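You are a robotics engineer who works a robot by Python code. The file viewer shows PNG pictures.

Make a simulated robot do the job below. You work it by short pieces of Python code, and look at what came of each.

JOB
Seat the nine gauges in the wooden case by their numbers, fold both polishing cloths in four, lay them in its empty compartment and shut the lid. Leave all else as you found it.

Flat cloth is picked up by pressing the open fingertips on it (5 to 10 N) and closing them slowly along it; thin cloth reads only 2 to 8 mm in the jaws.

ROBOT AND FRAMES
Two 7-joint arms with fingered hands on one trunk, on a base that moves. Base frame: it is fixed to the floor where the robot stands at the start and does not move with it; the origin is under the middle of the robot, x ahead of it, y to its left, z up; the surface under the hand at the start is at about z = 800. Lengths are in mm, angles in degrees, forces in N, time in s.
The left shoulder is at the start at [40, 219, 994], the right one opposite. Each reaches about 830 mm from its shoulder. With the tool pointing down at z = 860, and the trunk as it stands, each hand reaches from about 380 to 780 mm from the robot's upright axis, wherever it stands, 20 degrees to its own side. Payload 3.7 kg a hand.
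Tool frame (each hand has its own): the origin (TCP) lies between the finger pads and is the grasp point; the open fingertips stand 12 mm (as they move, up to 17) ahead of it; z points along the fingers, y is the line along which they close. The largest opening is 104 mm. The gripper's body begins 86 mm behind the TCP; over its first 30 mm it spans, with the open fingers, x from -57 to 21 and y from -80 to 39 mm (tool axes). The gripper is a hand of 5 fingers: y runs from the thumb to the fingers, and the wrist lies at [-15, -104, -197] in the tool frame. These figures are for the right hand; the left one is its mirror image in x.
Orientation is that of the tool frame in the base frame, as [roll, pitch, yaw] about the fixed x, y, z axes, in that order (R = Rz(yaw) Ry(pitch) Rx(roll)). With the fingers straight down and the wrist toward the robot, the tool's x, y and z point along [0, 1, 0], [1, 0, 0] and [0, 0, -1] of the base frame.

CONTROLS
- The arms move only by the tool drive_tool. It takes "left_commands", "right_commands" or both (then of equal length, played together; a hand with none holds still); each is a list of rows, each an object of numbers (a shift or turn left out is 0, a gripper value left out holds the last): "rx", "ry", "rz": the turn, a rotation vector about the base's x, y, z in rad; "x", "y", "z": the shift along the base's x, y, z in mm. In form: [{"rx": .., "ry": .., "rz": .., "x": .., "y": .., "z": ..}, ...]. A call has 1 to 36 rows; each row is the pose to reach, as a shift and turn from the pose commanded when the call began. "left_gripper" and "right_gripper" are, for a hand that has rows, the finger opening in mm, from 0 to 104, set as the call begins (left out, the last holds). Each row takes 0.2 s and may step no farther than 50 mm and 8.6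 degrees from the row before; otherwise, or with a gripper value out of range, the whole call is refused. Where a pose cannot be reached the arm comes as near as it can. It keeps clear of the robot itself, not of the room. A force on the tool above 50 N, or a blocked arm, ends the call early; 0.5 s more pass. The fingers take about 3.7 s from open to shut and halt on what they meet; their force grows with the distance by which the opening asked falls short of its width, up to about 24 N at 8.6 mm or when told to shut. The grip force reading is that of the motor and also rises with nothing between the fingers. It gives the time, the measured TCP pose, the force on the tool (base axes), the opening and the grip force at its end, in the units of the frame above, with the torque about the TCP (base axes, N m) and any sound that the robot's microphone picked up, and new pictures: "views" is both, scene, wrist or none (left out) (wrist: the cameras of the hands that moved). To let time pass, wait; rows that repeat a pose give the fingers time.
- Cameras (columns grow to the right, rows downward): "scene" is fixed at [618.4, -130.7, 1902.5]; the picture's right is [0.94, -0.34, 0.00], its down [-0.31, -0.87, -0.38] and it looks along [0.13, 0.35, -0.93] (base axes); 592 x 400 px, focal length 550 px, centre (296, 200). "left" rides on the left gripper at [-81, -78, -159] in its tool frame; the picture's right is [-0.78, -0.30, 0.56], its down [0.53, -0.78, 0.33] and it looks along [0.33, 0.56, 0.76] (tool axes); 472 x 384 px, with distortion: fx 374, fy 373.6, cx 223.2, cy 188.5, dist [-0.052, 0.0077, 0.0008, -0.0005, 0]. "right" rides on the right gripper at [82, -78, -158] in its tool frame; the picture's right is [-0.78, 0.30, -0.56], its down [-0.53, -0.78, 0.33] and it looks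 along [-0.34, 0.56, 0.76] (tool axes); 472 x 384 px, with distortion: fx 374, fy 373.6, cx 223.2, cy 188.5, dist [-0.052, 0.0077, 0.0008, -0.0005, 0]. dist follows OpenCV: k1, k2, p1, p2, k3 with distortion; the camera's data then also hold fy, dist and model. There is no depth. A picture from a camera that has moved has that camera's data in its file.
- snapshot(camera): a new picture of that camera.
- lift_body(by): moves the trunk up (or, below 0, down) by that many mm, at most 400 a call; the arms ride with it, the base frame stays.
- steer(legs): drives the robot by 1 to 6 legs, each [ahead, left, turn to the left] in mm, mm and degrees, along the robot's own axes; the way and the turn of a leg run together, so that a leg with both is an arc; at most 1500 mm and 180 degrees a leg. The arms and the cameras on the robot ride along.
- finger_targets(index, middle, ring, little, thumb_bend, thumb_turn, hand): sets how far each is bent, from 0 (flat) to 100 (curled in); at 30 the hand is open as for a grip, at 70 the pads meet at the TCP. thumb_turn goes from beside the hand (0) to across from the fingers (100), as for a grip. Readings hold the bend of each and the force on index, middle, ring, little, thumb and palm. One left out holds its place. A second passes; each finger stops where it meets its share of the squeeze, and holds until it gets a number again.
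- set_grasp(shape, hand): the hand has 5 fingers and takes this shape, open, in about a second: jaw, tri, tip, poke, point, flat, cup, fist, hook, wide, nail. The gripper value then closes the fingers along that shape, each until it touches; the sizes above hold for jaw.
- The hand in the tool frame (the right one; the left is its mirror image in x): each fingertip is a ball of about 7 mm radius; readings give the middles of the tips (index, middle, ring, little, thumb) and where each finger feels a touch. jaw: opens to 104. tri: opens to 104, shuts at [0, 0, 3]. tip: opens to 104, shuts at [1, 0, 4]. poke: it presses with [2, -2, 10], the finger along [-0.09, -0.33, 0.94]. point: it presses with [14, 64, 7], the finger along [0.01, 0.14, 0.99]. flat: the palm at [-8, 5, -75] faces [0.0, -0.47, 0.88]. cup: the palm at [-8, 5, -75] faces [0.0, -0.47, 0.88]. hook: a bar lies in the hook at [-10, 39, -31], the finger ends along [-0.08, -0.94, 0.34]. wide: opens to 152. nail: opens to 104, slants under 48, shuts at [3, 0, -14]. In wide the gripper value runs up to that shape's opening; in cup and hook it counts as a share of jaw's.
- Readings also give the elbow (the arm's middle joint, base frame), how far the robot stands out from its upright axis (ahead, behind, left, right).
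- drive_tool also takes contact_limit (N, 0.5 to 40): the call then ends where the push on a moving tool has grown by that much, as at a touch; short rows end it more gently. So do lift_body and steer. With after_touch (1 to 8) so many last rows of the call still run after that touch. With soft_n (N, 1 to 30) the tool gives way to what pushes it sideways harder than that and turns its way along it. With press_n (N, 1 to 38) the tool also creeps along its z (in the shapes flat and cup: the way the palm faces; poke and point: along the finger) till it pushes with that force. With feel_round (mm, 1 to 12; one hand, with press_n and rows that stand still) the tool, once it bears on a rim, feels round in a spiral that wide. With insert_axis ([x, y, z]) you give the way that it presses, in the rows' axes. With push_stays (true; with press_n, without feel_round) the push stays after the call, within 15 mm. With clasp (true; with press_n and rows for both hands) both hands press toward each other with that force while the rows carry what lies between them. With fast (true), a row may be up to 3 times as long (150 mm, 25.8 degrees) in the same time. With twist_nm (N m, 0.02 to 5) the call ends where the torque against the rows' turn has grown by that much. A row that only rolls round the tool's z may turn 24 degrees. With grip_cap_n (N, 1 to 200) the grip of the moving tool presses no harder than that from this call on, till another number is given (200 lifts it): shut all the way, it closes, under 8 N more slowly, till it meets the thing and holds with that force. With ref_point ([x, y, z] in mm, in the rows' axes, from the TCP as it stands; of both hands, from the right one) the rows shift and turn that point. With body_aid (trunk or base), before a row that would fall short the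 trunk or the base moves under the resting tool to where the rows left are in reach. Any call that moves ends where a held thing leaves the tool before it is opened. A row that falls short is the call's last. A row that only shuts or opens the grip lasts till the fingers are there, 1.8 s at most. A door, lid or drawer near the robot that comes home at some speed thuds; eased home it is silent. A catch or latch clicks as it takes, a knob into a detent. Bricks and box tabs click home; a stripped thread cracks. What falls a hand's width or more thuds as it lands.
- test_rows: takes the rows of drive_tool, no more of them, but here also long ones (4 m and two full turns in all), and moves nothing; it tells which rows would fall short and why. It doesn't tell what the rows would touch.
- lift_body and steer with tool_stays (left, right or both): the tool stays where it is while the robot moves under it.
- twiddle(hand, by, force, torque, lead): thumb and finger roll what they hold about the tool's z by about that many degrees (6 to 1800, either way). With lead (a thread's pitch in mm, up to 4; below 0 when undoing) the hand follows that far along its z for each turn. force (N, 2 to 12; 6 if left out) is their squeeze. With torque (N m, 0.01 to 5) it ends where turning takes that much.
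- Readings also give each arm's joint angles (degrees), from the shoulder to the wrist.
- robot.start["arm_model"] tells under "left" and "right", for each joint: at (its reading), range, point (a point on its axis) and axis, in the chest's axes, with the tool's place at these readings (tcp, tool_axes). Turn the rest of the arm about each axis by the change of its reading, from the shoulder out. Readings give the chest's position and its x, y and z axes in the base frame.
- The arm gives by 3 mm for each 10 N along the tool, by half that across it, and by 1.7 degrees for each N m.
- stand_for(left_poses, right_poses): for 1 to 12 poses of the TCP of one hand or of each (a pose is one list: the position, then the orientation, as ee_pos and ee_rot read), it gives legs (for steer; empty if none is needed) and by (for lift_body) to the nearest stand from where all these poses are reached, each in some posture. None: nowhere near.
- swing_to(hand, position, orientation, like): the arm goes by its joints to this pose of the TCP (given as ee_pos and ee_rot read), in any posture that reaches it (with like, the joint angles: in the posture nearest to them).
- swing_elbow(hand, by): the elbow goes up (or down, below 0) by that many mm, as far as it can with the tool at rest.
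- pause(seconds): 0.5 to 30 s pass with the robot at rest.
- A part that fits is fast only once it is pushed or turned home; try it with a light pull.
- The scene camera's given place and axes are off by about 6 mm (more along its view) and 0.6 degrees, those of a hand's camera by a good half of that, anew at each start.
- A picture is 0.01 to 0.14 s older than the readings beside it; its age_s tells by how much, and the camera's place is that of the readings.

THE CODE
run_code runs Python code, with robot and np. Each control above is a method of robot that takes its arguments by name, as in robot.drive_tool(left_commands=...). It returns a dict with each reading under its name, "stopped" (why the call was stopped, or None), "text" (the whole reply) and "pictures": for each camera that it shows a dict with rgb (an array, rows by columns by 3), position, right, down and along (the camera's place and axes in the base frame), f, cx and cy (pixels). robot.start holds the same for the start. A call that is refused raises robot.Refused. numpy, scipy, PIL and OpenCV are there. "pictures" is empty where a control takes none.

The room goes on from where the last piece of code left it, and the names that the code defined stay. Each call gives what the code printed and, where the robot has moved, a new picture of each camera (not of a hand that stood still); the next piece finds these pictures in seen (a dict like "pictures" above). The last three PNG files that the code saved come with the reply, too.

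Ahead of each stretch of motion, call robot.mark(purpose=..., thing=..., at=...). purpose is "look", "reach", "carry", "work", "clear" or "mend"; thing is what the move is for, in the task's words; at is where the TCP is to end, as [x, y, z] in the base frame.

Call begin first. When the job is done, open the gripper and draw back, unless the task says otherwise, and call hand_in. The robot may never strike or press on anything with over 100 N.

Request:
begin()

```text
The code runs in /workdir/runs/start0.
time: 0.0
left_ee_pos: [479.7, 273.5, 1178.2]
left_ee_rot: [-179.8, 0.2, 90.3]
left_wrist_force: [0.0, 0.0, 0.0]
left_torque: [0.0, 0.0, 0.0]
left_finger_gap: 103.6
left_finger_force: 0.1
left_shape: jaw
left_bend: [30.0, 30.0, 30.0, 30.0, 30.0, 97.0]
left_finger forces: [0.1, 0.0, 0.1, 0.0, 0.0, 0.0]
left_fingertips: [[-6.2, 58.0, 3.6], [10.7, 58.4, 3.4], [27.7, 60.3, 0.7], [42.8, 56.9, -19.7], [-0.1, -58.5, 2.2]]
left_joint angles: [142.6, 42.8, -96.5, 73.6, 99.8, -97.3, 31.2]
left_elbow: [191.0, 419.9, 1189.1]
right_ee_pos: [459.1, -181.3, 1143.8]
right_ee_rot: [179.9, -0.2, 89.6]
right_wrist_force: [0.0, 0.0, 0.0]
right_torque: [0.0, 0.0, 0.0]
right_finger_gap: 103.6
right_finger_force: 0.0
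right_shape: jaw
right_bend: [30.0, 30.0, 30.0, 30.0, 30.0, 97.0]
right_finger forces: [0.1, 0.0, 0.1, 0.0, 0.0, 0.0]
right_fingertips: [[5.6, 57.4, 3.0], [-10.8, 58.7, 3.9], [-27.8, 58.8, 0.2], [-43.5, 56.5, -19.0], [0.5, -58.7, 1.6]]
right_joint angles: [136.3, 39.0, -87.4, 87.8, -83.3, 98.6, -130.1]
right_elbow: [217.9, -403.0, 1182.2]
trunk travel left (down, up): [-231.0, 240.0]
robot x, y, heading: [-0.1, -1.5, 0.0]
stands out: [550.0, 430.0, 490.0, 470.0]
chest position: [1.2, 0.3, 993.7]
chest axes: [[1.0, 0.0, -0.0011], [0.0, 1.0, -0.0003], [0.0011, 0.0003, 1.0]]
at 0 s; pictures: scene, right, left
```

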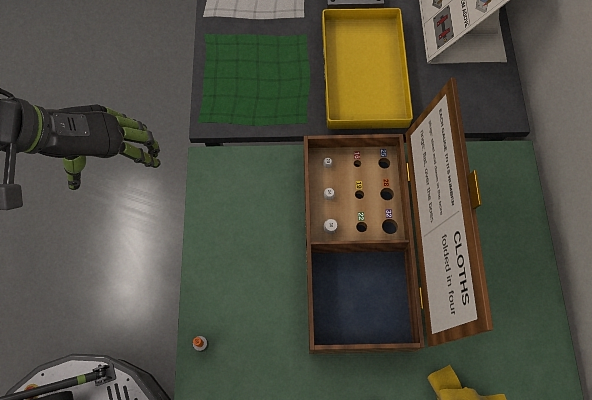

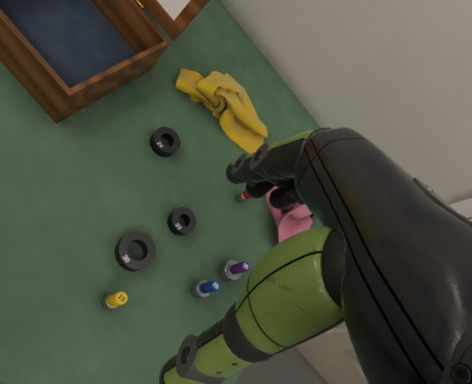

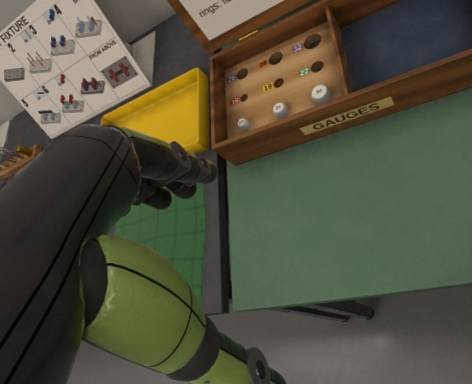

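```python
import numpy as np, cv2, json
from PIL import Image
print(robot.start.keys())
P=robot.start['pictures']
for k,v in P.items():
    print(k,{a:(b if a!='rgb' else b.shape) for a,b in v.items()})
def save(pic,name,box=None,s=3):
    im=pic['rgb'] if isinstance(pic,dict) else pic
    if box is not None:
        im=im[box[1]:box[3],box[0]:box[2]]
    im=cv2.resize(np.ascontiguousarray(im),None,fx=s,fy=s,interpolation=cv2.INTER_CUBIC)
    Image.fromarray(im).save(name)
save(P['scene'],'a.png',s=3)
save(P['right'],'b.png',s=3)
save(P['left'],'c.png',s=3)
print(json.dumps(robot.start['arm_model'],default=str))
print([m for m in dir(robot) if not m.startswith('_')])
```

```text
dict_keys(['stopped', 'text', 'time', 'left_ee_pos', 'left_ee_rot', 'left_wrist_force', 'left_torque', 'left_finger_gap', 'left_finger_force', 'left_shape', 'left_bend', 'left_finger forces', 'left_fingertips', 'left_joint angles', 'left_elbow', 'right_ee_pos', 'right_ee_rot', 'right_wrist_force', 'right_torque', 'right_finger_gap', 'right_finger_force', 'right_shape', 'right_bend', 'right_finger forces', 'right_fingertips', 'right_joint angles', 'right_elbow', 'trunk travel left (down, up)', 'robot x, y, heading', 'stands out', 'chest position', 'chest axes', 'pictures', 'arm_model'])
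scene {'position': array([ 618.4, -130.7, 1902.5]), 'right': array([ 0.9413, -0.3374,  0.    ]), 'down': array([-0.3127, -0.8724, -0.3758]), 'along': array([ 0.1268,  0.3537, -0.9267]), 'f': 549.5, 'cx': 296.0, 'cy': 200.0, 'age_s': 0.11, 'rgb': (400, 592, 3)}
right {'position': array([ 381.1, -101.1, 1301.7]), 'right': array([ 0.2868, -0.7796,  0.5567]), 'down': array([-0.7807, -0.527 , -0.3358]), 'along': array([ 0.5552, -0.3382, -0.7599]), 'f': 374.0, 'cx': 223.2, 'cy': 188.5, 'fy': 373.6, 'dist': array([-0.052 ,  0.0077,  0.0008, -0.0005,  0.    ]), 'model': 'radial', 'age_s': 0.027, 'rgb': (384, 472, 3)}
left {'position': array([ 402.6,  191.9, 1336.5]), 'right': array([-0.2938, -0.7805, -0.5518]), 'down': array([-0.7798,  0.5296, -0.3338]), 'along': array([ 0.5528,  0.3322, -0.7642]), 'f': 374.0, 'cx': 223.2, 'cy': 188.5, 'fy': 373.6, 'dist': array([-0.052 ,  0.0077,  0.0008, -0.0005,  0.    ]), 'model': 'radial', 'age_s': 0.044, 'rgb': (384, 472, 3)}
{"left": {"at": [142.61, 42.76, -96.5, 73.6, 99.84, -97.31, 31.21], "range": [[-66.0, 170.0], [-23.0, 147.0], [-147.0, 147.0], [2.0, 144.0], [-164.0, 164.0], [-115.0, 115.0], [-172.0, 172.0]], "point": [[39.0, 150.3, 0.7], [39.0, 218.8, 0.7], [81.3, 283.4, 56.3], [190.1, 419.6, 195.3], [252.5, 389.1, 261.3], [372.8, 287.9, 383.5], [405.9, 287.9, 339.5]], "axis": [[0.0, -1.0, -0.0003], [-0.7952, -0.0002, 0.6064], [-0.4452, -0.6788, -0.584], [0.7435, 0.0833, -0.6635], [-0.6044, 0.5083, -0.6134], [-0.4091, -0.8588, -0.3085], [-0.6011, -0.0007, 0.7991]], "slides": [false, false, false, false, false, false, false], "tcp": [477.2, 272.8, 186.2], "tool_axes": [[-0.0059, 1.0, -0.0035], [1.0, 0.0059, -0.0008], [-0.0008, -0.0035, -1.0]]}, "right": {"at": [136.28, 38.98, -87.44, 87.77, -83.29, 98.61, -130.1], "range": [[-66.0, 170.0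], [-23.0, 147.0], [-147.0, 147.0], [2.0, 144.0], [-164.0, 164.0], [-115.0, 115.0], [-172.0, 172.0]], "point": [[39.0, -150.9, 0.6], [39.0, -219.4, 0.6], [90.0, -279.3, 54.1], [217.2, -403.5, 188.6], [267.2, -346.3, 247.0], [351.3, -196.7, 348.0], [384.6, -196.8, 304.2]], "axis": [[0.0, -1.0, -0.0003], [0.7234, 0.0002, -0.6904], [0.5367, -0.6293, 0.5622], [-0.7421, -0.0349, 0.6694], [0.4222, 0.7513, 0.5073], [-0.6037, 0.6505, -0.4609], [0.6055, -0.002, -0.7959]], "slides": [false, false, false, false, false, false, false], "tcp": [456.7, -181.9, 151.3], "tool_axes": [[0.0078, 1.0, 0.0034], [1.0, -0.0078, 0.0046], [0.0046, 0.0033, -1.0]]}}
['Refused', 'start']
at 0 s; pictures: a.png, b.png, c.png
```

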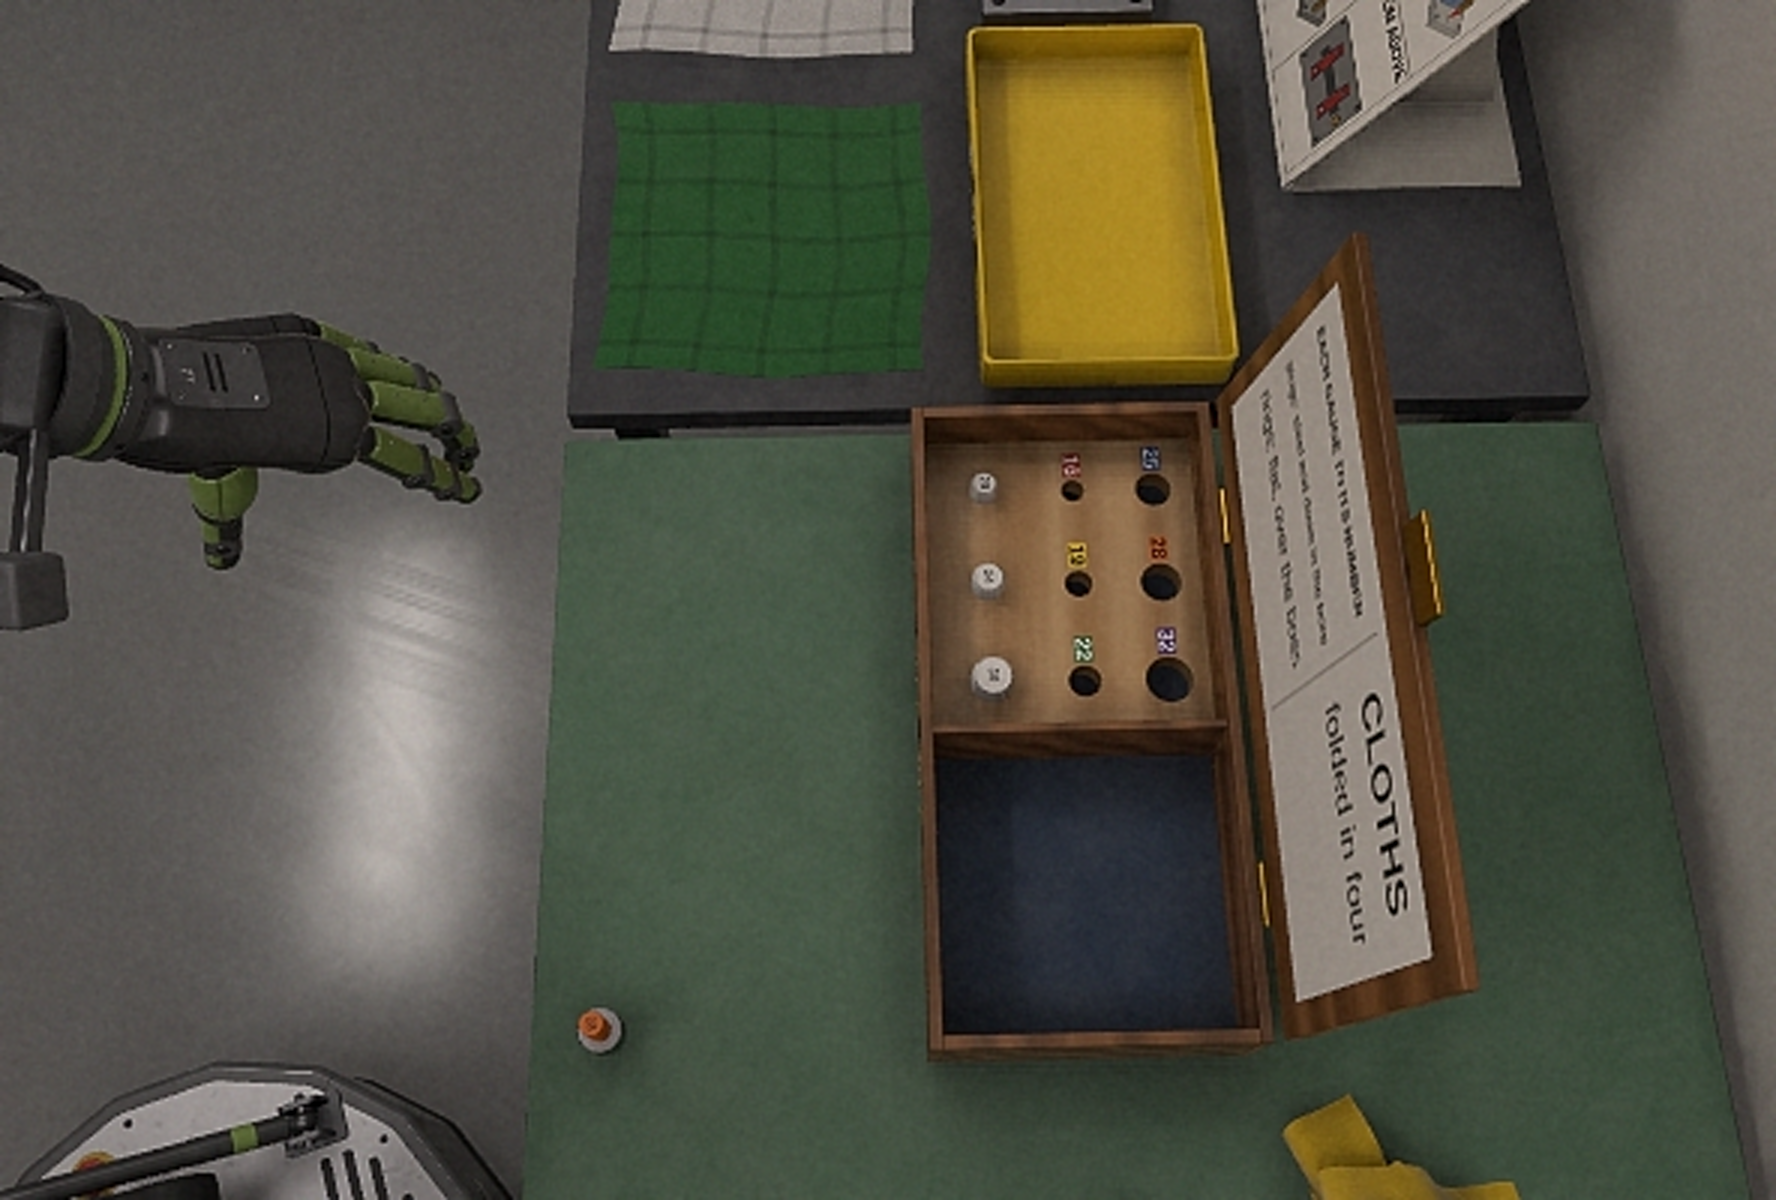

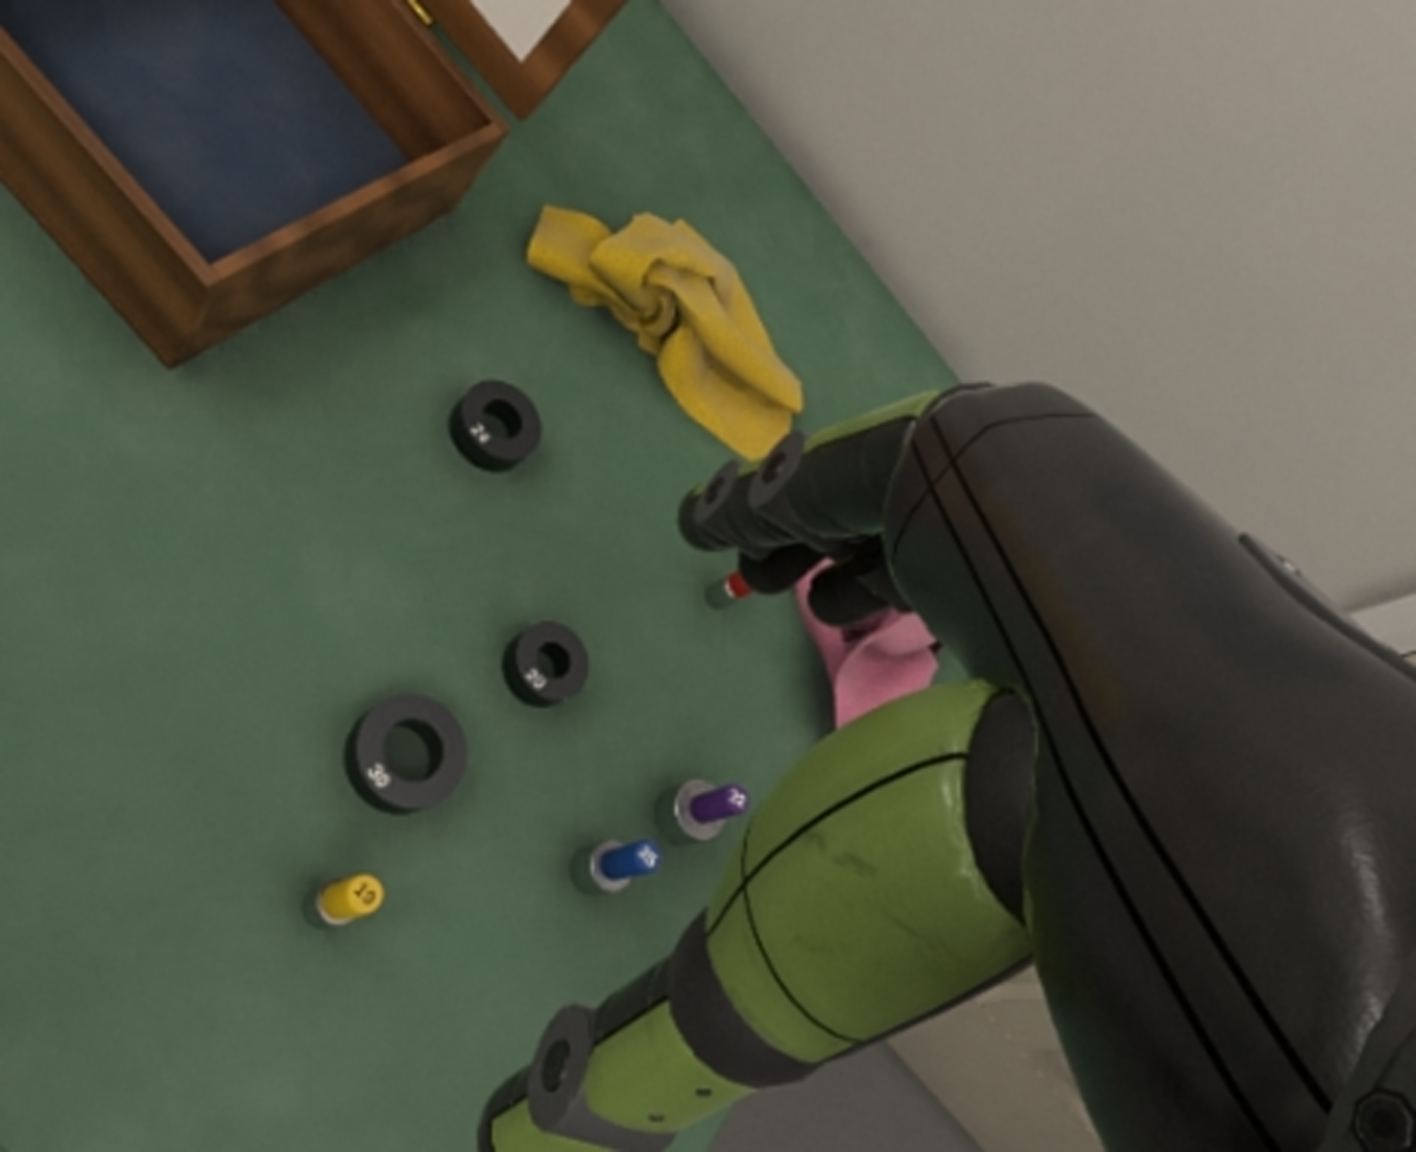

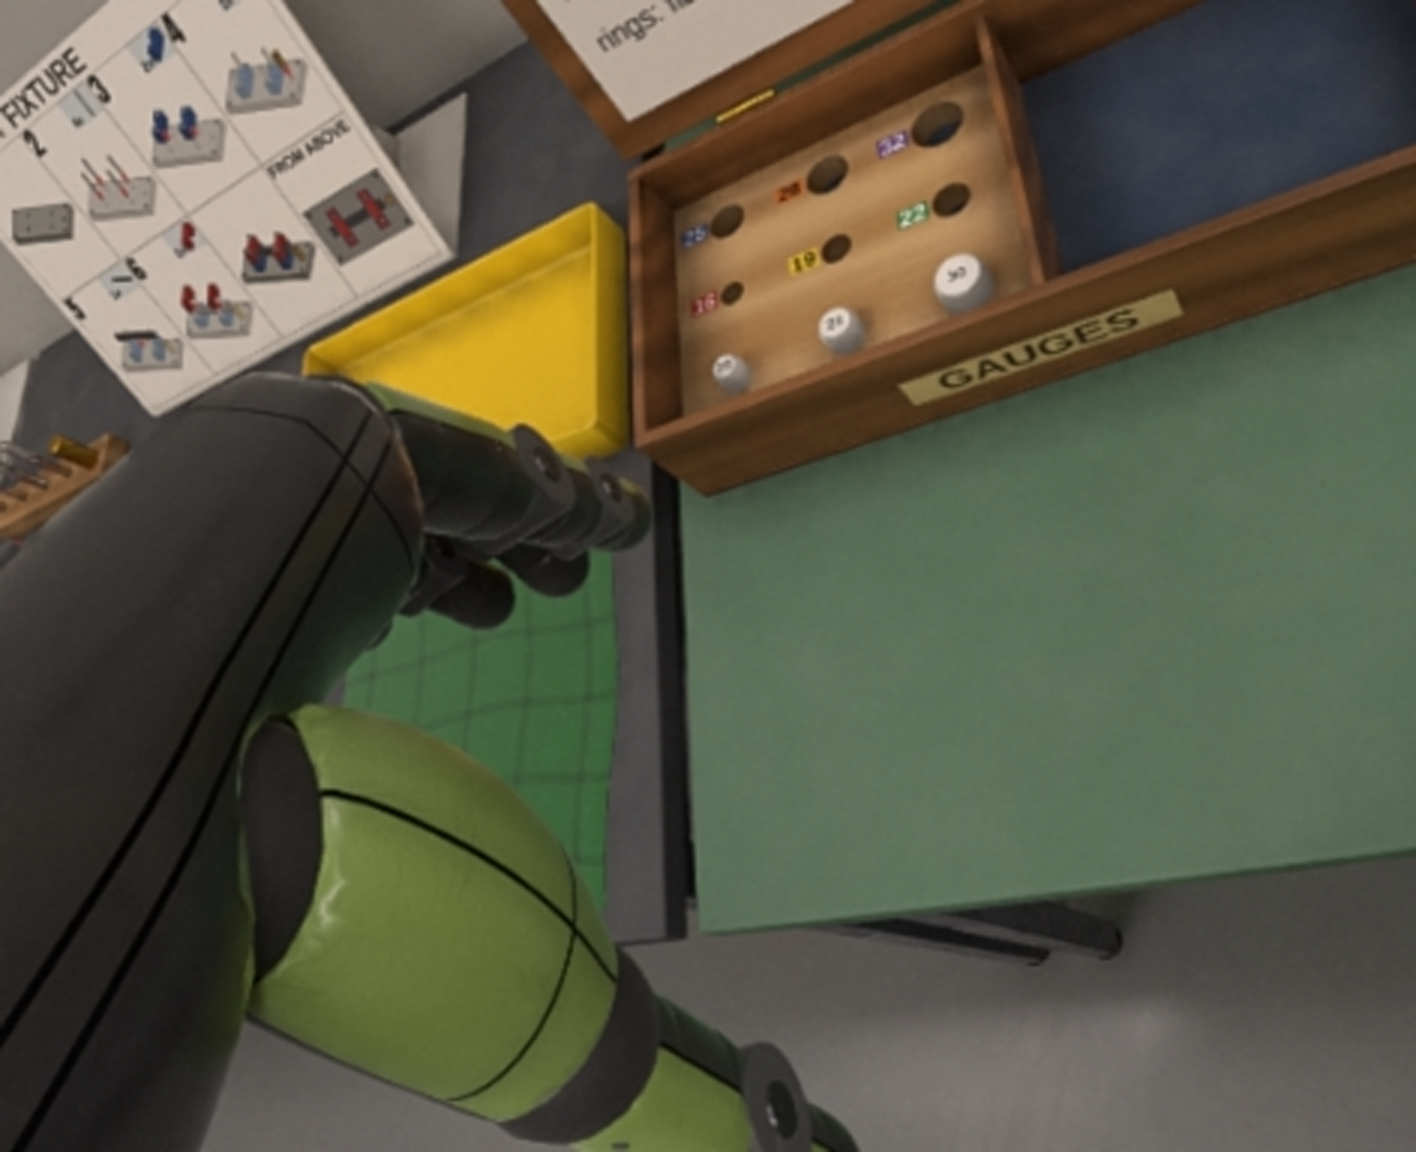

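```python
from scipy.spatial.transform import Rotation as Rot
def ray(pic,u,v):
    if 'dist' in pic:
        K=np.array([[pic['f'],0,pic['cx']],[0,pic['fy'],pic['cy']],[0,0,1]])
        p=cv2.undistortPoints(np.array([[[u,v]]],float),K,np.array(pic['dist']))[0,0]
    else:
        p=[(u-pic['cx'])/pic['f'],(v-pic['cy'])/pic['f']]
    d=np.array(pic['right'])*p[0]+np.array(pic['down'])*p[1]+np.array(pic['along'])
    return np.array(pic['position'],float),d/np.linalg.norm(d)
def onz(pic,u,v,z):
    o,d=ray(pic,u,v); return o+d*(z-o[2])/d[2]
def proj(pic,X):
    X=np.atleast_2d(np.array(X,float))-np.array(pic['position'])
    c=np.stack([X@pic['right'],X@pic['down'],X@pic['along']],1)
    x=c[:,0]/c[:,2];y=c[:,1]/c[:,2]
    if 'dist' in pic:
        k1,k2,p1,p2,k3=pic['dist'];r2=x*x+y*y
        f=1+k1*r2+k2*r2*r2+k3*r2**3
        x,y=x*f+2*p1*x*y+p2*(r2+2*x*x), y*f+p1*(r2+2*y*y)+2*p2*x*y
    return np.stack([x*pic['f']+pic['cx'],y*pic.get('fy',pic['f'])+pic['cy']],1)
def tri(*obs):
    A=np.zeros((3,3));b=np.zeros(3);R=[]
    for pic,u,v in obs:
        o,d=ray(pic,u,v);M=np.eye(3)-np.outer(d,d);A+=M;b+=M@o;R.append((o,M))
    X=np.linalg.solve(A,b)
    return X,[round(float(np.linalg.norm(M@(X-o))),1) for o,M in R]
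np.set_printoptions(precision=1,suppress=True,linewidth=160)
S,Rr,L=P['scene'],P['right'],P['left']
def q(a,s=3): return (a+0.5)/s-0.5
def T3(*o): return tri(*[(p,q(u),q(v)) for p,u,v in o])
print('boss20',T3((S,984,484),(L,726,367)))
print('boss24',T3((S,988,577),(L,837,324)))
print('boss30',T3((S,992,675),(L,958,275)))
for n,a,b in [(16,(1072,490),(732,293)),(19,(1078,584),(836,248)),(22,(1085,681),(951,199)),(25,(1152,489),(728,220)),(28,(1160,582),(827,174)),(32,(1169,679),(937,124))]:
    print(n,T3((S,*a),(L,*b)))
print('case FL top',T3((S,912,408),(L,636,443)))
print('case BL top',T3((S,1208,403),(L,630,172)))
print('case FR top',T3((S,929,1049),(Rr,209,285)))
print('case BR top',T3((S,1271,1040),(Rr,507,128)))
print('table FL',T3((S,567,442),(L,700,932)))
print('lid corner',T3((S,1297,1001),(Rr,522,62)))
print('cloth corner',T3((S,1352,1097),(Rr,545,206)))
for z in (780,800):
  print(z)
  for n,(u,v) in dict(tFL=(567,442),tFR=(524,1199),tBL=(1597,424),tBR=(1750,1199),o28=(600,1032)).items(): print(n,onz(S,q(u),q(v),z))
  for n,(u,v) in dict(r24=(493,428),r20=(544,666),r30=(404,756),p19=(328,906),p25=(594,872),p32=(683,815),p16=(718,597),ycloth=(670,320),pink=(870,660),caseFRb=(170,368),back1=(660,0),back2=(958,380),side=(725,1120)).items(): print(n,onz(Rr,q(u),q(v),z))
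save(S,'a.png',(400,80,500,340),s=5)
im=Image.open('a.png').rotate(90,expand=True);im.save('a.png')
save(S,'b.png',(290,120,430,260),s=8)
```

```text
boss20 (array([854.7, 328. , 850.6]), [4.0, 4.0])
boss24 (array([830.9, 259.4, 851.6]), [4.7, 4.7])
boss30 (array([806.8, 190.9, 854.4]), [4.6, 4.6])
16 (array([915.1, 307.9, 837.3]), [4.3, 4.3])
19 (array([891. , 238.7, 838.8]), [4.1, 4.1])
22 (array([867.7, 170.3, 839.5]), [4.4, 4.4])
25 (array([968.3, 288. , 839.9]), [4.6, 4.6])
28 (array([944.8, 220. , 840.6]), [4.3, 4.3])
32 (array([921.9, 152. , 840.4]), [4.5, 4.5])
case FL top (array([822.4, 388.2, 878.6]), [4.0, 4.0])
case BL top (array([1019.5,  321.9,  879. ]), [3.6, 3.6])
case FR top (array([683.7, -32.8, 869.9]), [10.9, 10.9])
case BR top (array([879.9, -98.9, 872.5]), [11.5, 11.5])
table FL (array([584.4, 499.4, 781.2]), [3.7, 3.7])
lid corner (array([897.2, -85.2, 900. ]), [12.1, 12.1])
cloth corner (array([ 933. , -146.1,  795.7]), [11.7, 11.7])
780
tFL [584.5 504.3 780. ]
tFR [412.4 -12.5 780. ]
tBL [1333.5  252.3  780. ]
tBR [1151.7 -277.5  780. ]
o28 [487.   71.6 780. ]
r24 [ 773.3 -197.6  780. ]
r20 [ 658.6 -282.8  780. ]
r30 [ 575.8 -233.9  780. ]
p19 [ 496.4 -231.8  780. ]
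p25 [ 569.9 -352.6  780. ]
p32 [ 623.5 -393.3  780. ]
p16 [ 763.2 -370.9  780. ]
ycloth [ 934.1 -269.6  780. ]
pink [ 790.9 -495.8  780. ]
caseFRb [691.5 -41.7 780. ]
back1 [1219.4 -154.4  780. ]
back2 [1088.5 -520.8  780. ]
side [ 485.  -471.9  780. ]
800
tFL [585.1 493.  800. ]
tFR [416.1 -14.6 800. ]
tBL [1320.7  245.5  800. ]
tBR [1142.2 -274.8  800. ]
o28 [489.3  68.  800. ]
r24 [ 758.3 -193.9  800. ]
r20 [ 647.9 -275.9  800. ]
r30 [ 568.3 -228.8  800. ]
p19 [ 492.  -226.8  800. ]
p25 [ 562.7 -342.9  800. ]
p32 [ 614.2 -382.1  800. ]
p16 [ 748.6 -360.5  800. ]
ycloth [ 912.9 -263.1  800. ]
pink [ 775.2 -480.6  800. ]
caseFRb [679.6 -44.  800. ]
back1 [1187.3 -152.4  800. ]
back2 [1061.4 -504.8  800. ]
side [ 481.  -457.7  800. ]
at 0 s; pictures: a.png, b.png
```

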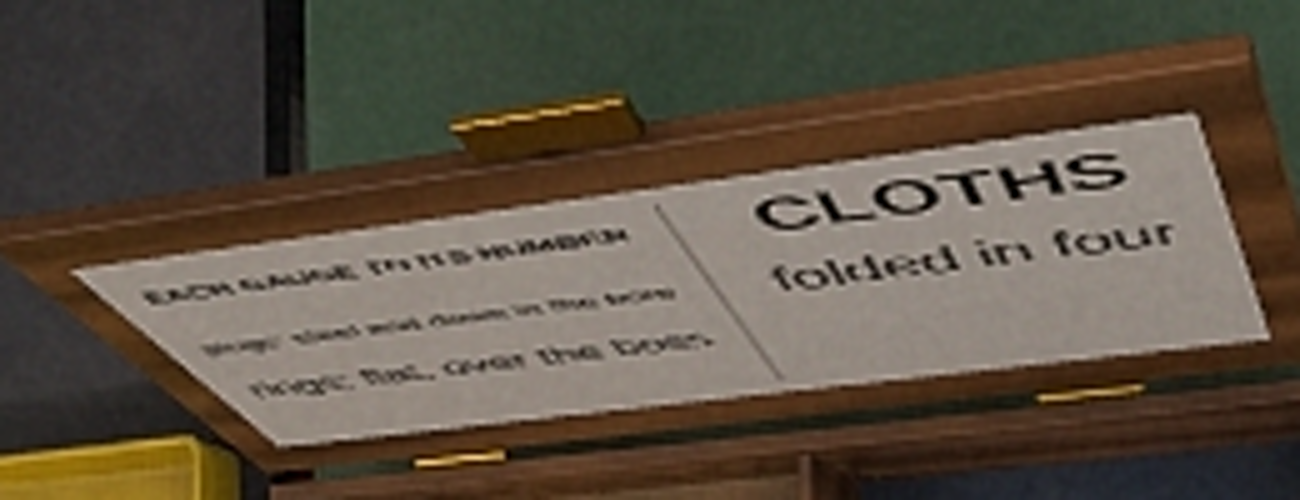

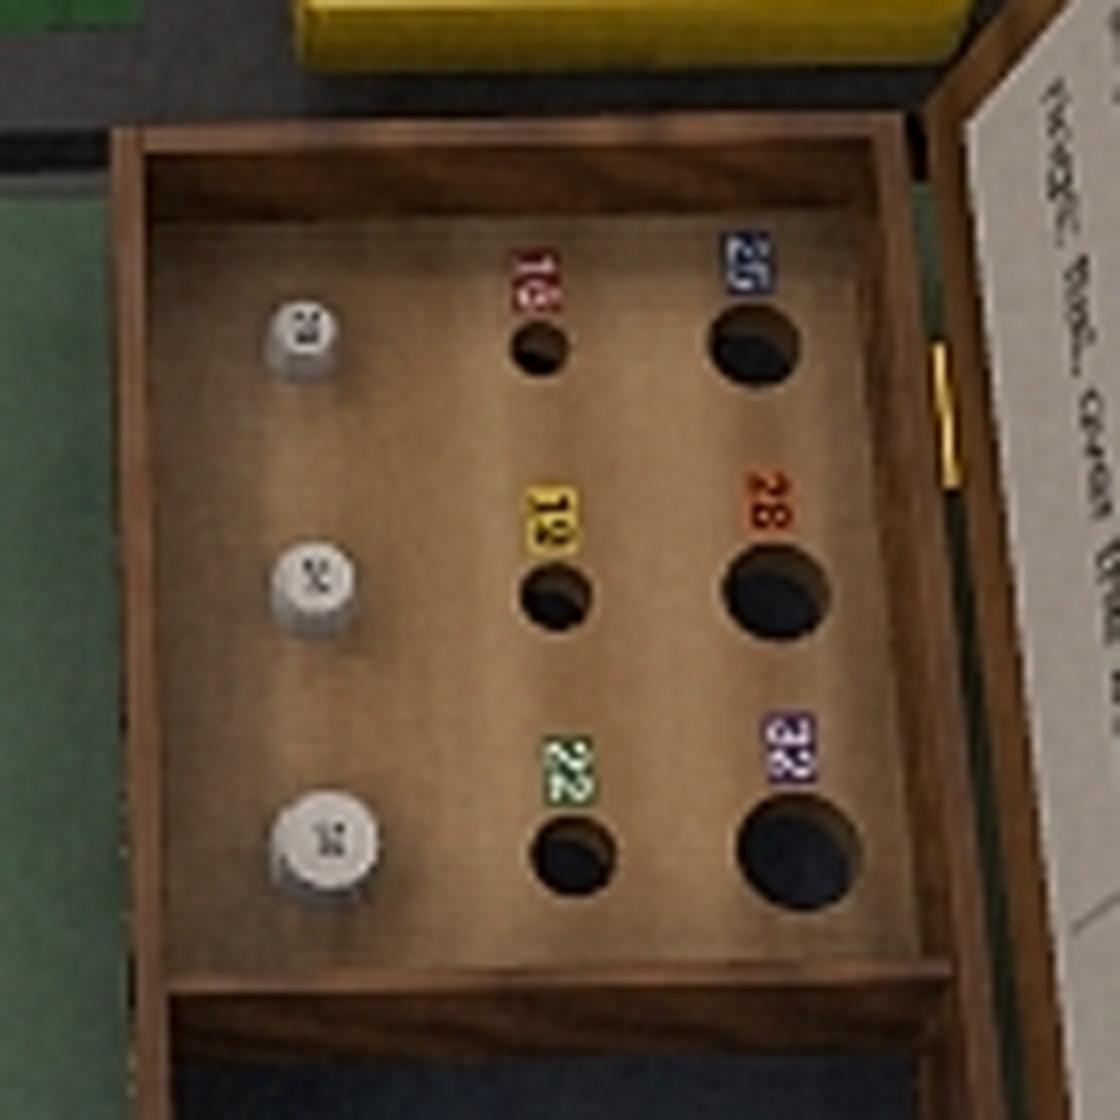

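```python
TH=np.radians(-18.5)
U=np.array([np.cos(TH),np.sin(TH),0]);V=np.array([-np.sin(TH),np.cos(TH),0]);Z=np.array([0,0,1.])
def uv(X): X=np.array(X,float);return np.stack([X@U,X@V,X[...,2]],-1)
def xy(u,v,z): return u*U+v*V+z*Z
print('legs',[uv(onz(L,q(a),q(b),0)) for a,b in [(1108,945),(1040,957)]])
for z in (200,300,400):
    print(z,[ (onz(S,q(a),q(b),z)[:2]) for a,b in [(515,1197),(455,1125),(370,1078),(255,1063),(120,1093),(5,1185)]])
# gauge sizes
for n,b,t in [('p19',(328,906),(365,892)),('p25',(594,872),(646,857)),('p32',(683,815),(736,798))]:
    B=onz(Rr,q(b[0]),q(b[1]),795)
    o,d=ray(Rr,q(t[0]),q(t[1])); s=((B-o)[:2]@d[:2])/(d[:2]@d[:2]); print(n,uv(B),o+s*d)
for n,c,r in [('r24',(498,423),43),('r20',(549,661),40),('r30',(411,750),56)]:
    C=onz(Rr,q(c[0]),q(c[1]),812); dd=(C-Rr['position'])@Rr['along']; print(n,uv(C),2*r/3*dd/374)
save(Rr,'a.png',(90,190,270,320),s=8)
save(Rr,'b.png',(160,50,330,260),s=6)
for m in ['test_rows','stand_for']:
    print(getattr(robot,m).__doc__)
```

```text
legs [array([438.1, 612.2,   0. ]), array([432.2, 689.1,   0. ])]
200 [array([298.3,  53.3]), array([259.7, 138.2]), array([190.8, 210.5]), array([ 85.8, 263.5]), array([-46.4, 280.2]), array([-166.7,  231.7])]
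300 [array([317.1,  42.5]), array([280.8, 122.4]), array([216. , 190.4]), array([117.1, 240.4]), array([ -7.3, 256.1]), array([-120.6,  210.4])]
400 [array([335.9,  31.7]), array([301.8, 106.6]), array([241.1, 170.4]), array([148.4, 217.2]), array([ 31.7, 231.9]), array([-74.5, 189.1])]
p19 [539.9 -59.8 795. ] [ 493.7 -227.5  843. ]
p25 [ 644.9 -148.4  795. ] [ 565.2 -344.8  844.4]
p32 [ 706.8 -169.4  795. ] [ 617.1 -384.5  843.5]
r24 [776.2  56.4 812. ] 46.770619723060086
r20 [698.8 -54.2 812. ] 41.14915533280327
r30 [610.8 -35.5 812. ] 51.7705657188403
None
None
at 0 s; pictures: a.png, b.png
```

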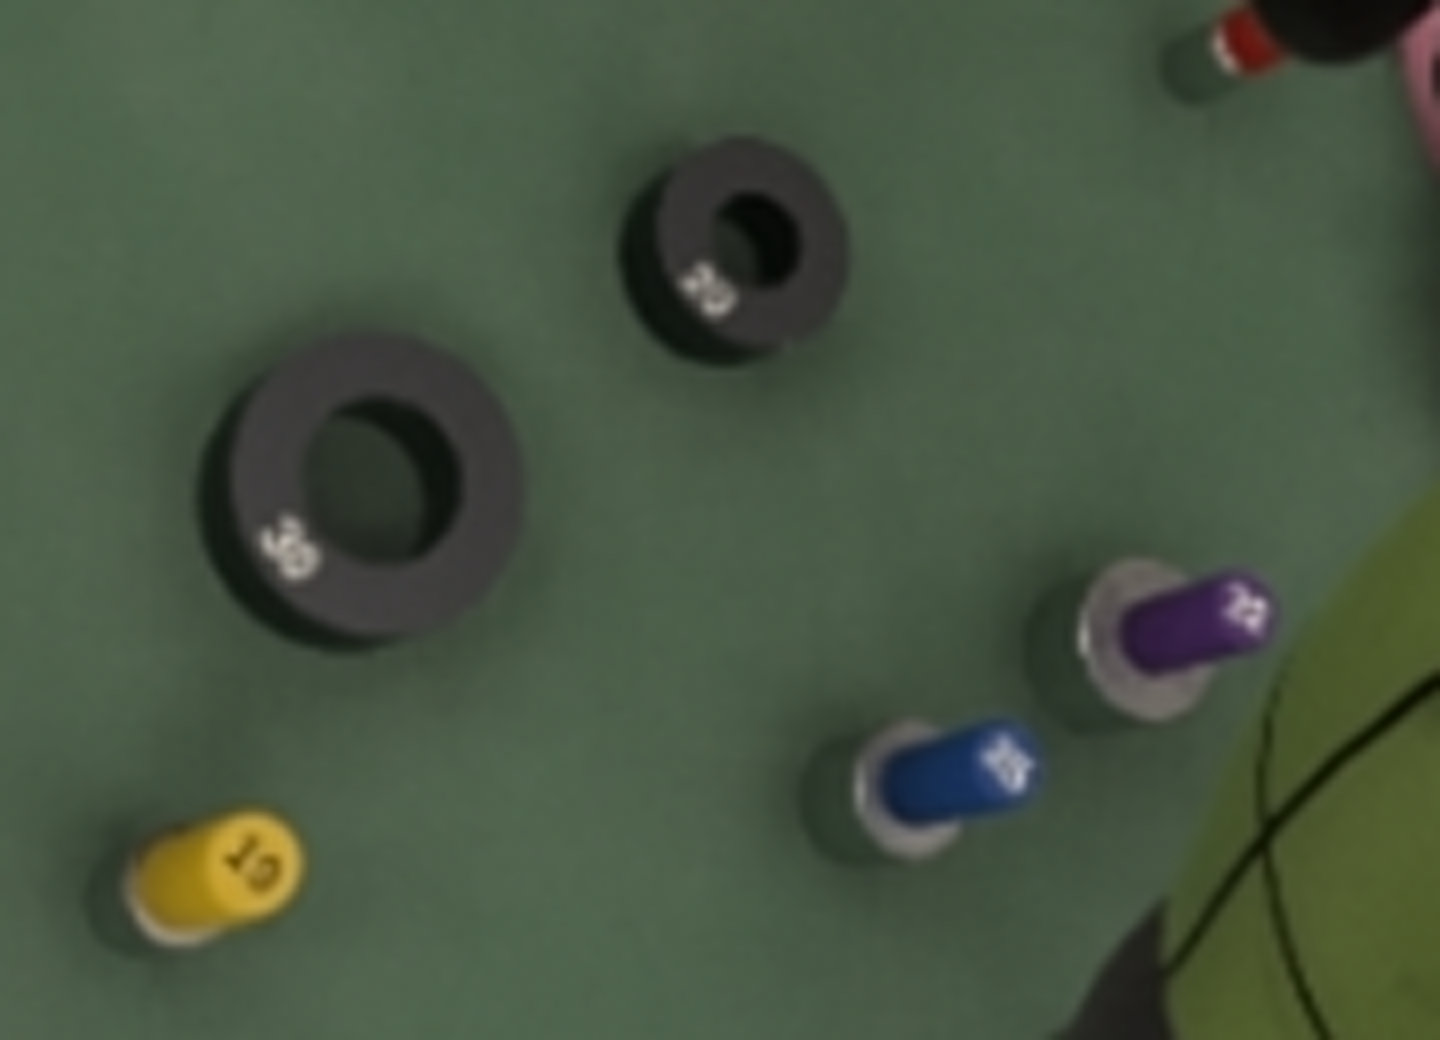

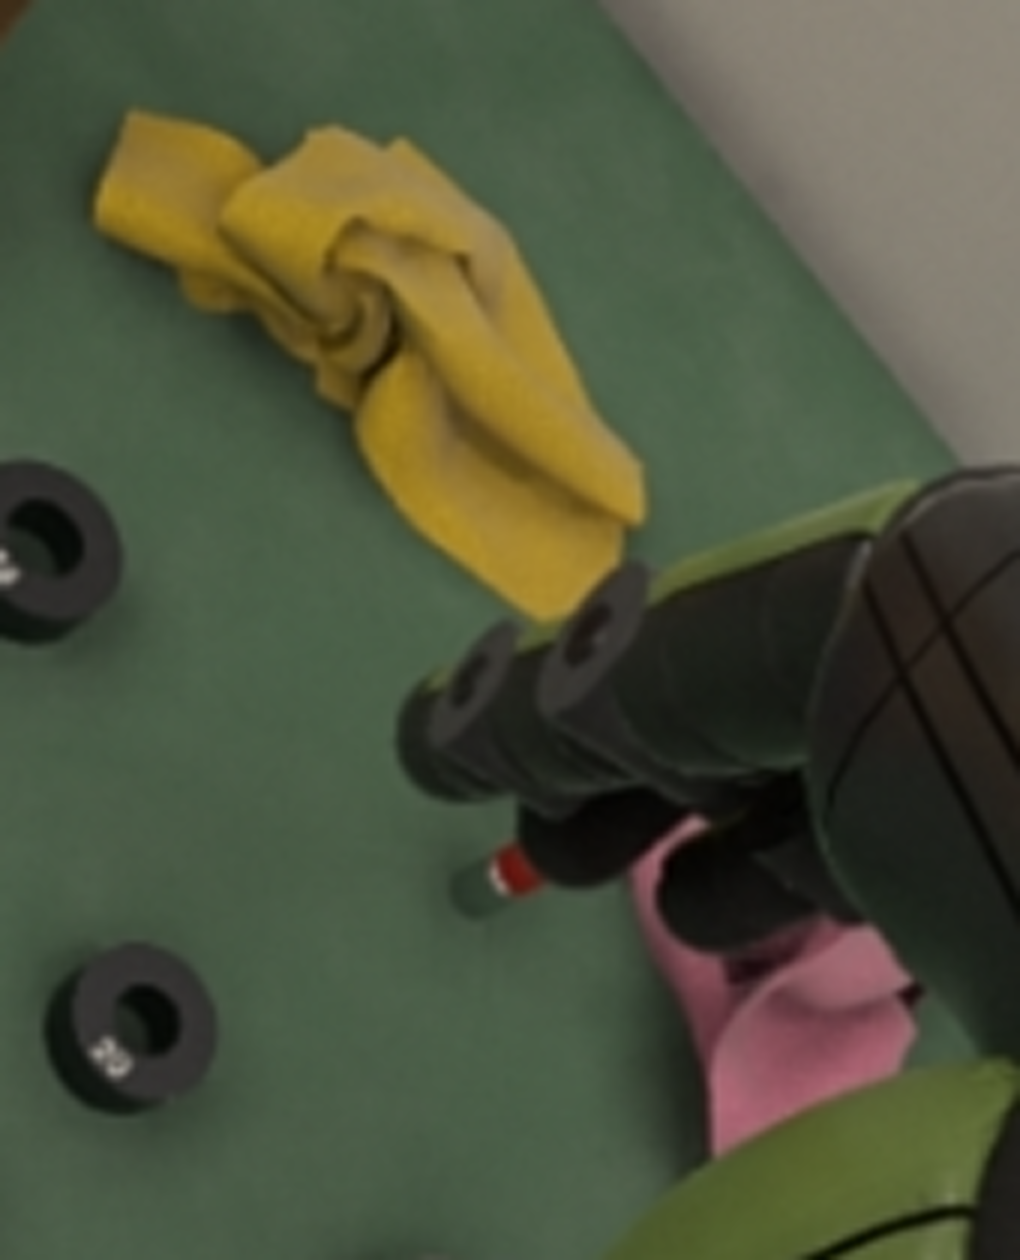

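```python
from scipy.optimize import least_squares
AM=robot.start['arm_model']
def fk(h,qd,all=False):
    m=AM[h];R=np.eye(3);t=np.zeros(3);pts=[]
    for i in range(7):
        a=np.array(m['axis'][i]);a=a/np.linalg.norm(a);p=np.array(m['point'][i])
        pts.append(R@p+t)
        Ri=Rot.from_rotvec(a*np.radians(qd[i]-m['at'][i])).as_matrix()
        t=R@(p-Ri@p)+t;R=R@Ri
    T=R@np.array(m['tcp'])+t;Ro=R@np.array(m['tool_axes']).T
    return (T,Ro,pts) if all else (T,Ro)
def ik(h,pos,R,stand,q0=None,margin=3):
    # stand: x,y,heading,chest z
    Rb=Rot.from_euler('z',stand[2],degrees=True).as_matrix();c=np.array([stand[0],stand[1],stand[3]])
    p=Rb.T@(np.array(pos)-c);Rc=Rb.T@R
    rg=np.array(AM[h]['range']);lo=rg[:,0]+margin;hi=rg[:,1]-margin
    q0=np.clip(np.array(AM[h]['at'] if q0 is None else q0,float),lo+.1,hi-.1)
    def f(x):
        T,Ro=fk(h,x)
        return np.r_[T-p,300*Rot.from_matrix(Ro@Rc.T).as_rotvec(),0.01*(x-q0)]
    r=least_squares(f,q0,bounds=(lo,hi))
    return r.x,np.linalg.norm(r.fun[:3]),np.degrees(np.linalg.norm(r.fun[3:6])/300)
def Rdown(yaw_t,pitch=0,roll=0):
    # yaw_t: heading of tool y relative to table's forward; pitch>0: fingers lean forward; roll>0: fingers lean to the hand's left
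    return (Rot.from_euler('z',np.degrees(TH)+yaw_t,degrees=True)*Rot.from_euler('y',-pitch,degrees=True)*Rot.from_euler('x',roll,degrees=True)).as_matrix()@np.array([[0,1,0],[1,0,0],[0,0,-1.]]).T
def eul(R): return Rot.from_matrix(R).as_euler('xyz',degrees=True)
print(eul(Rdown(0)),Rdown(0,20)[:,2])
tests=dict(h25=((826,582,860),20),h25hi=((826,582,930),20),h32=((826,436,860),10),b20=((706,582,850),0),b30=((706,436,850),-30),p16=((824,-104,845),-35),p32=((705,-168,845),-35),p19=((538,-59,845),-40),o28=((442,219,845),-10),r24=((778,57,810),-20))
for su,sv,hd,cz in [(150,100,-18.5,1030),(190,100,-18.5,1030),(170,130,-25,1030),(170,130,-25,1100)]:
    b=xy(su,sv,0);st=(b[0],b[1],hd,cz);print(su,sv,hd,cz,b)
    for n,(p,y) in tests.items():
        x,e,a=ik('left',xy(*p),Rdown(y),st);print('  ',n,x,round(e,1),round(a,1))
poses=[list(xy(*p))+list(eul(Rdown(y))) for p,y in tests.values()]
r=robot.stand_for(left_poses=[[float(a) for a in p] for p in poses]);print(r)
```

```text
[180.    0.   71.5] [ 0.3 -0.1 -0.9]
150 100 -18.5 1030 [174.   47.2   0. ]
   h25 [  98.7   43.  -106.5   40.3   90.   -52.9   20.4] 0.0 0.0
   h25hi [ 104.9   40.4 -105.    35.1   91.3  -60.5   15.8] 0.0 0.0
   h32 [ 102.    40.5 -108.6   61.7   81.8  -53.7   37.1] 0.0 0.0
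   b20 [ 108.5   70.4 -112.5   78.5   91.8  -49.7    8.8] 0.0 0.0
   b30 [ 102.9   63.5 -105.2   86.7  102.   -50.2  -10. ] 0.0 0.0
   p16 [ 90.2 -20.  -90.   23.9  82.7 -49.1  12. ] 38.8 4.7
   p32 [ 90.9 -20.  -90.   46.5  68.9 -56.9  38. ] 20.7 2.6
   p19 [101.3   1.5 -98.1 103.6  63.8 -64.4  71.8] 0.0 0.0
   o28 [ 150.5   15.5 -144.   141.    71.4  -36.7  111.2] 49.8 6.9
   r24 [  95.8    6.1 -105.6   63.5   75.3  -50.9   47.2] 0.0 0.0
190 100 -18.5 1030 [211.9  34.5   0. ]
   h25 [ 103.7   53.2 -110.7   59.2   84.1  -53.    30.6] 0.0 0.0
   h25hi [ 110.2   51.4 -108.7   55.7   86.4  -61.    26.2] 0.0 0.0
   h32 [ 105.    47.9 -110.    76.1   76.6  -55.4   44.9] 0.0 0.0
   b20 [ 113.8   77.8 -115.8   88.5   87.7  -51.3   12. ] 0.0 0.0
   b30 [ 107.8   70.  -109.7   97.    99.   -49.6   -5.6] 0.0 0.0
   p16 [ 90.8 -20.  -90.   28.5  80.4 -52.6  17. ] 17.5 2.2
   p32 [ 91.3 -20.  -90.   53.2  66.2 -61.   44.7] 9.3 1.2
   p19 [101.6   0.1 -97.  110.   61.8 -68.7  78.9] 0.0 0.0
   o28 [ 143.    19.9 -130.   141.    81.4  -51.5  105.9] 72.3 10.2
   r24 [  96.6   10.5 -104.8   76.7   68.6  -54.5   57.3] 0.0 0.0
170 130 -25 1030 [202.5  69.3   0. ]
   h25 [ 107.    60.1 -113.4   65.    80.   -54.5   36.8] 0.0 0.0
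   h25hi [ 113.7   58.4 -111.3   61.8   82.5  -62.7   31.9] 0.0 0.0
   h32 [ 106.8   53.1 -111.6   79.1   74.   -57.3   49.4] 0.0 0.0
   b20 [ 118.4   85.  -117.8   93.5   81.9  -54.8   17.7] 0.0 0.0
   b30 [ 112.    75.3 -113.3  100.6   94.6  -50.1    0.7] 0.0 0.0
   p16 [ 90.7 -20.  -90.   19.5  81.9 -51.9  14. ] 19.7 2.4
   p32 [ 91.3 -20.  -90.   44.2  67.4 -60.3  41.9] 7.2 0.9
   p19 [101.9   2.  -98.3 106.   62.4 -68.7  79.4] 0.0 0.0
   o28 [ 140.    18.6 -126.5  141.    81.3  -59.   114.3] 65.6 9.2
   r24 [  96.8   13.2 -105.6   74.5   68.7  -55.1   58.9] 0.0 0.0
170 130 -25 1100 [202.5  69.3   0. ]
   h25 [  99.    59.7 -114.8   64.6   77.7  -46.    41.1] 0.0 0.0
   h25hi [ 107.    60.1 -113.4   65.    80.   -54.5   36.8] 0.0 0.0
   h32 [  98.8   52.8 -112.5   78.7   68.1  -50.4   54.7] 0.0 0.0
   b20 [ 110.8   84.  -122.9   92.7   78.8  -42.4   21.1] 0.0 0.0
   b30 [ 104.2   74.3 -117.3   99.8   90.7  -39.     1.4] 0.0 0.0
   p16 [ 83.3 -20.  -90.   19.1  76.6 -46.2  15. ] 22.2 2.6
   p32 [ 82.2 -20.  -90.   43.5  58.5 -56.3  43.4] 8.7 1.1
   p19 [  91.1    1.4 -102.   105.    50.6  -68.6   81.3] 0.0 0.0
   o28 [ 133.    -3.6 -144.   141.    52.5  -49.7  148.4] 65.8 7.9
   r24 [  88.9   12.1 -106.9   71.7   60.8  -50.9   62. ] 0.0 0.0
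{'stopped': None, 'text': 'legs: [[225.0, 75.0, 0.0], [0.0, 0.0, -60.0]]\nby: -200.0', 'legs': [[225.0, 75.0, 0.0], [0.0, 0.0, -60.0]], 'by': -200.0, 'pictures': {}}
at 0 s; pictures: scene
```

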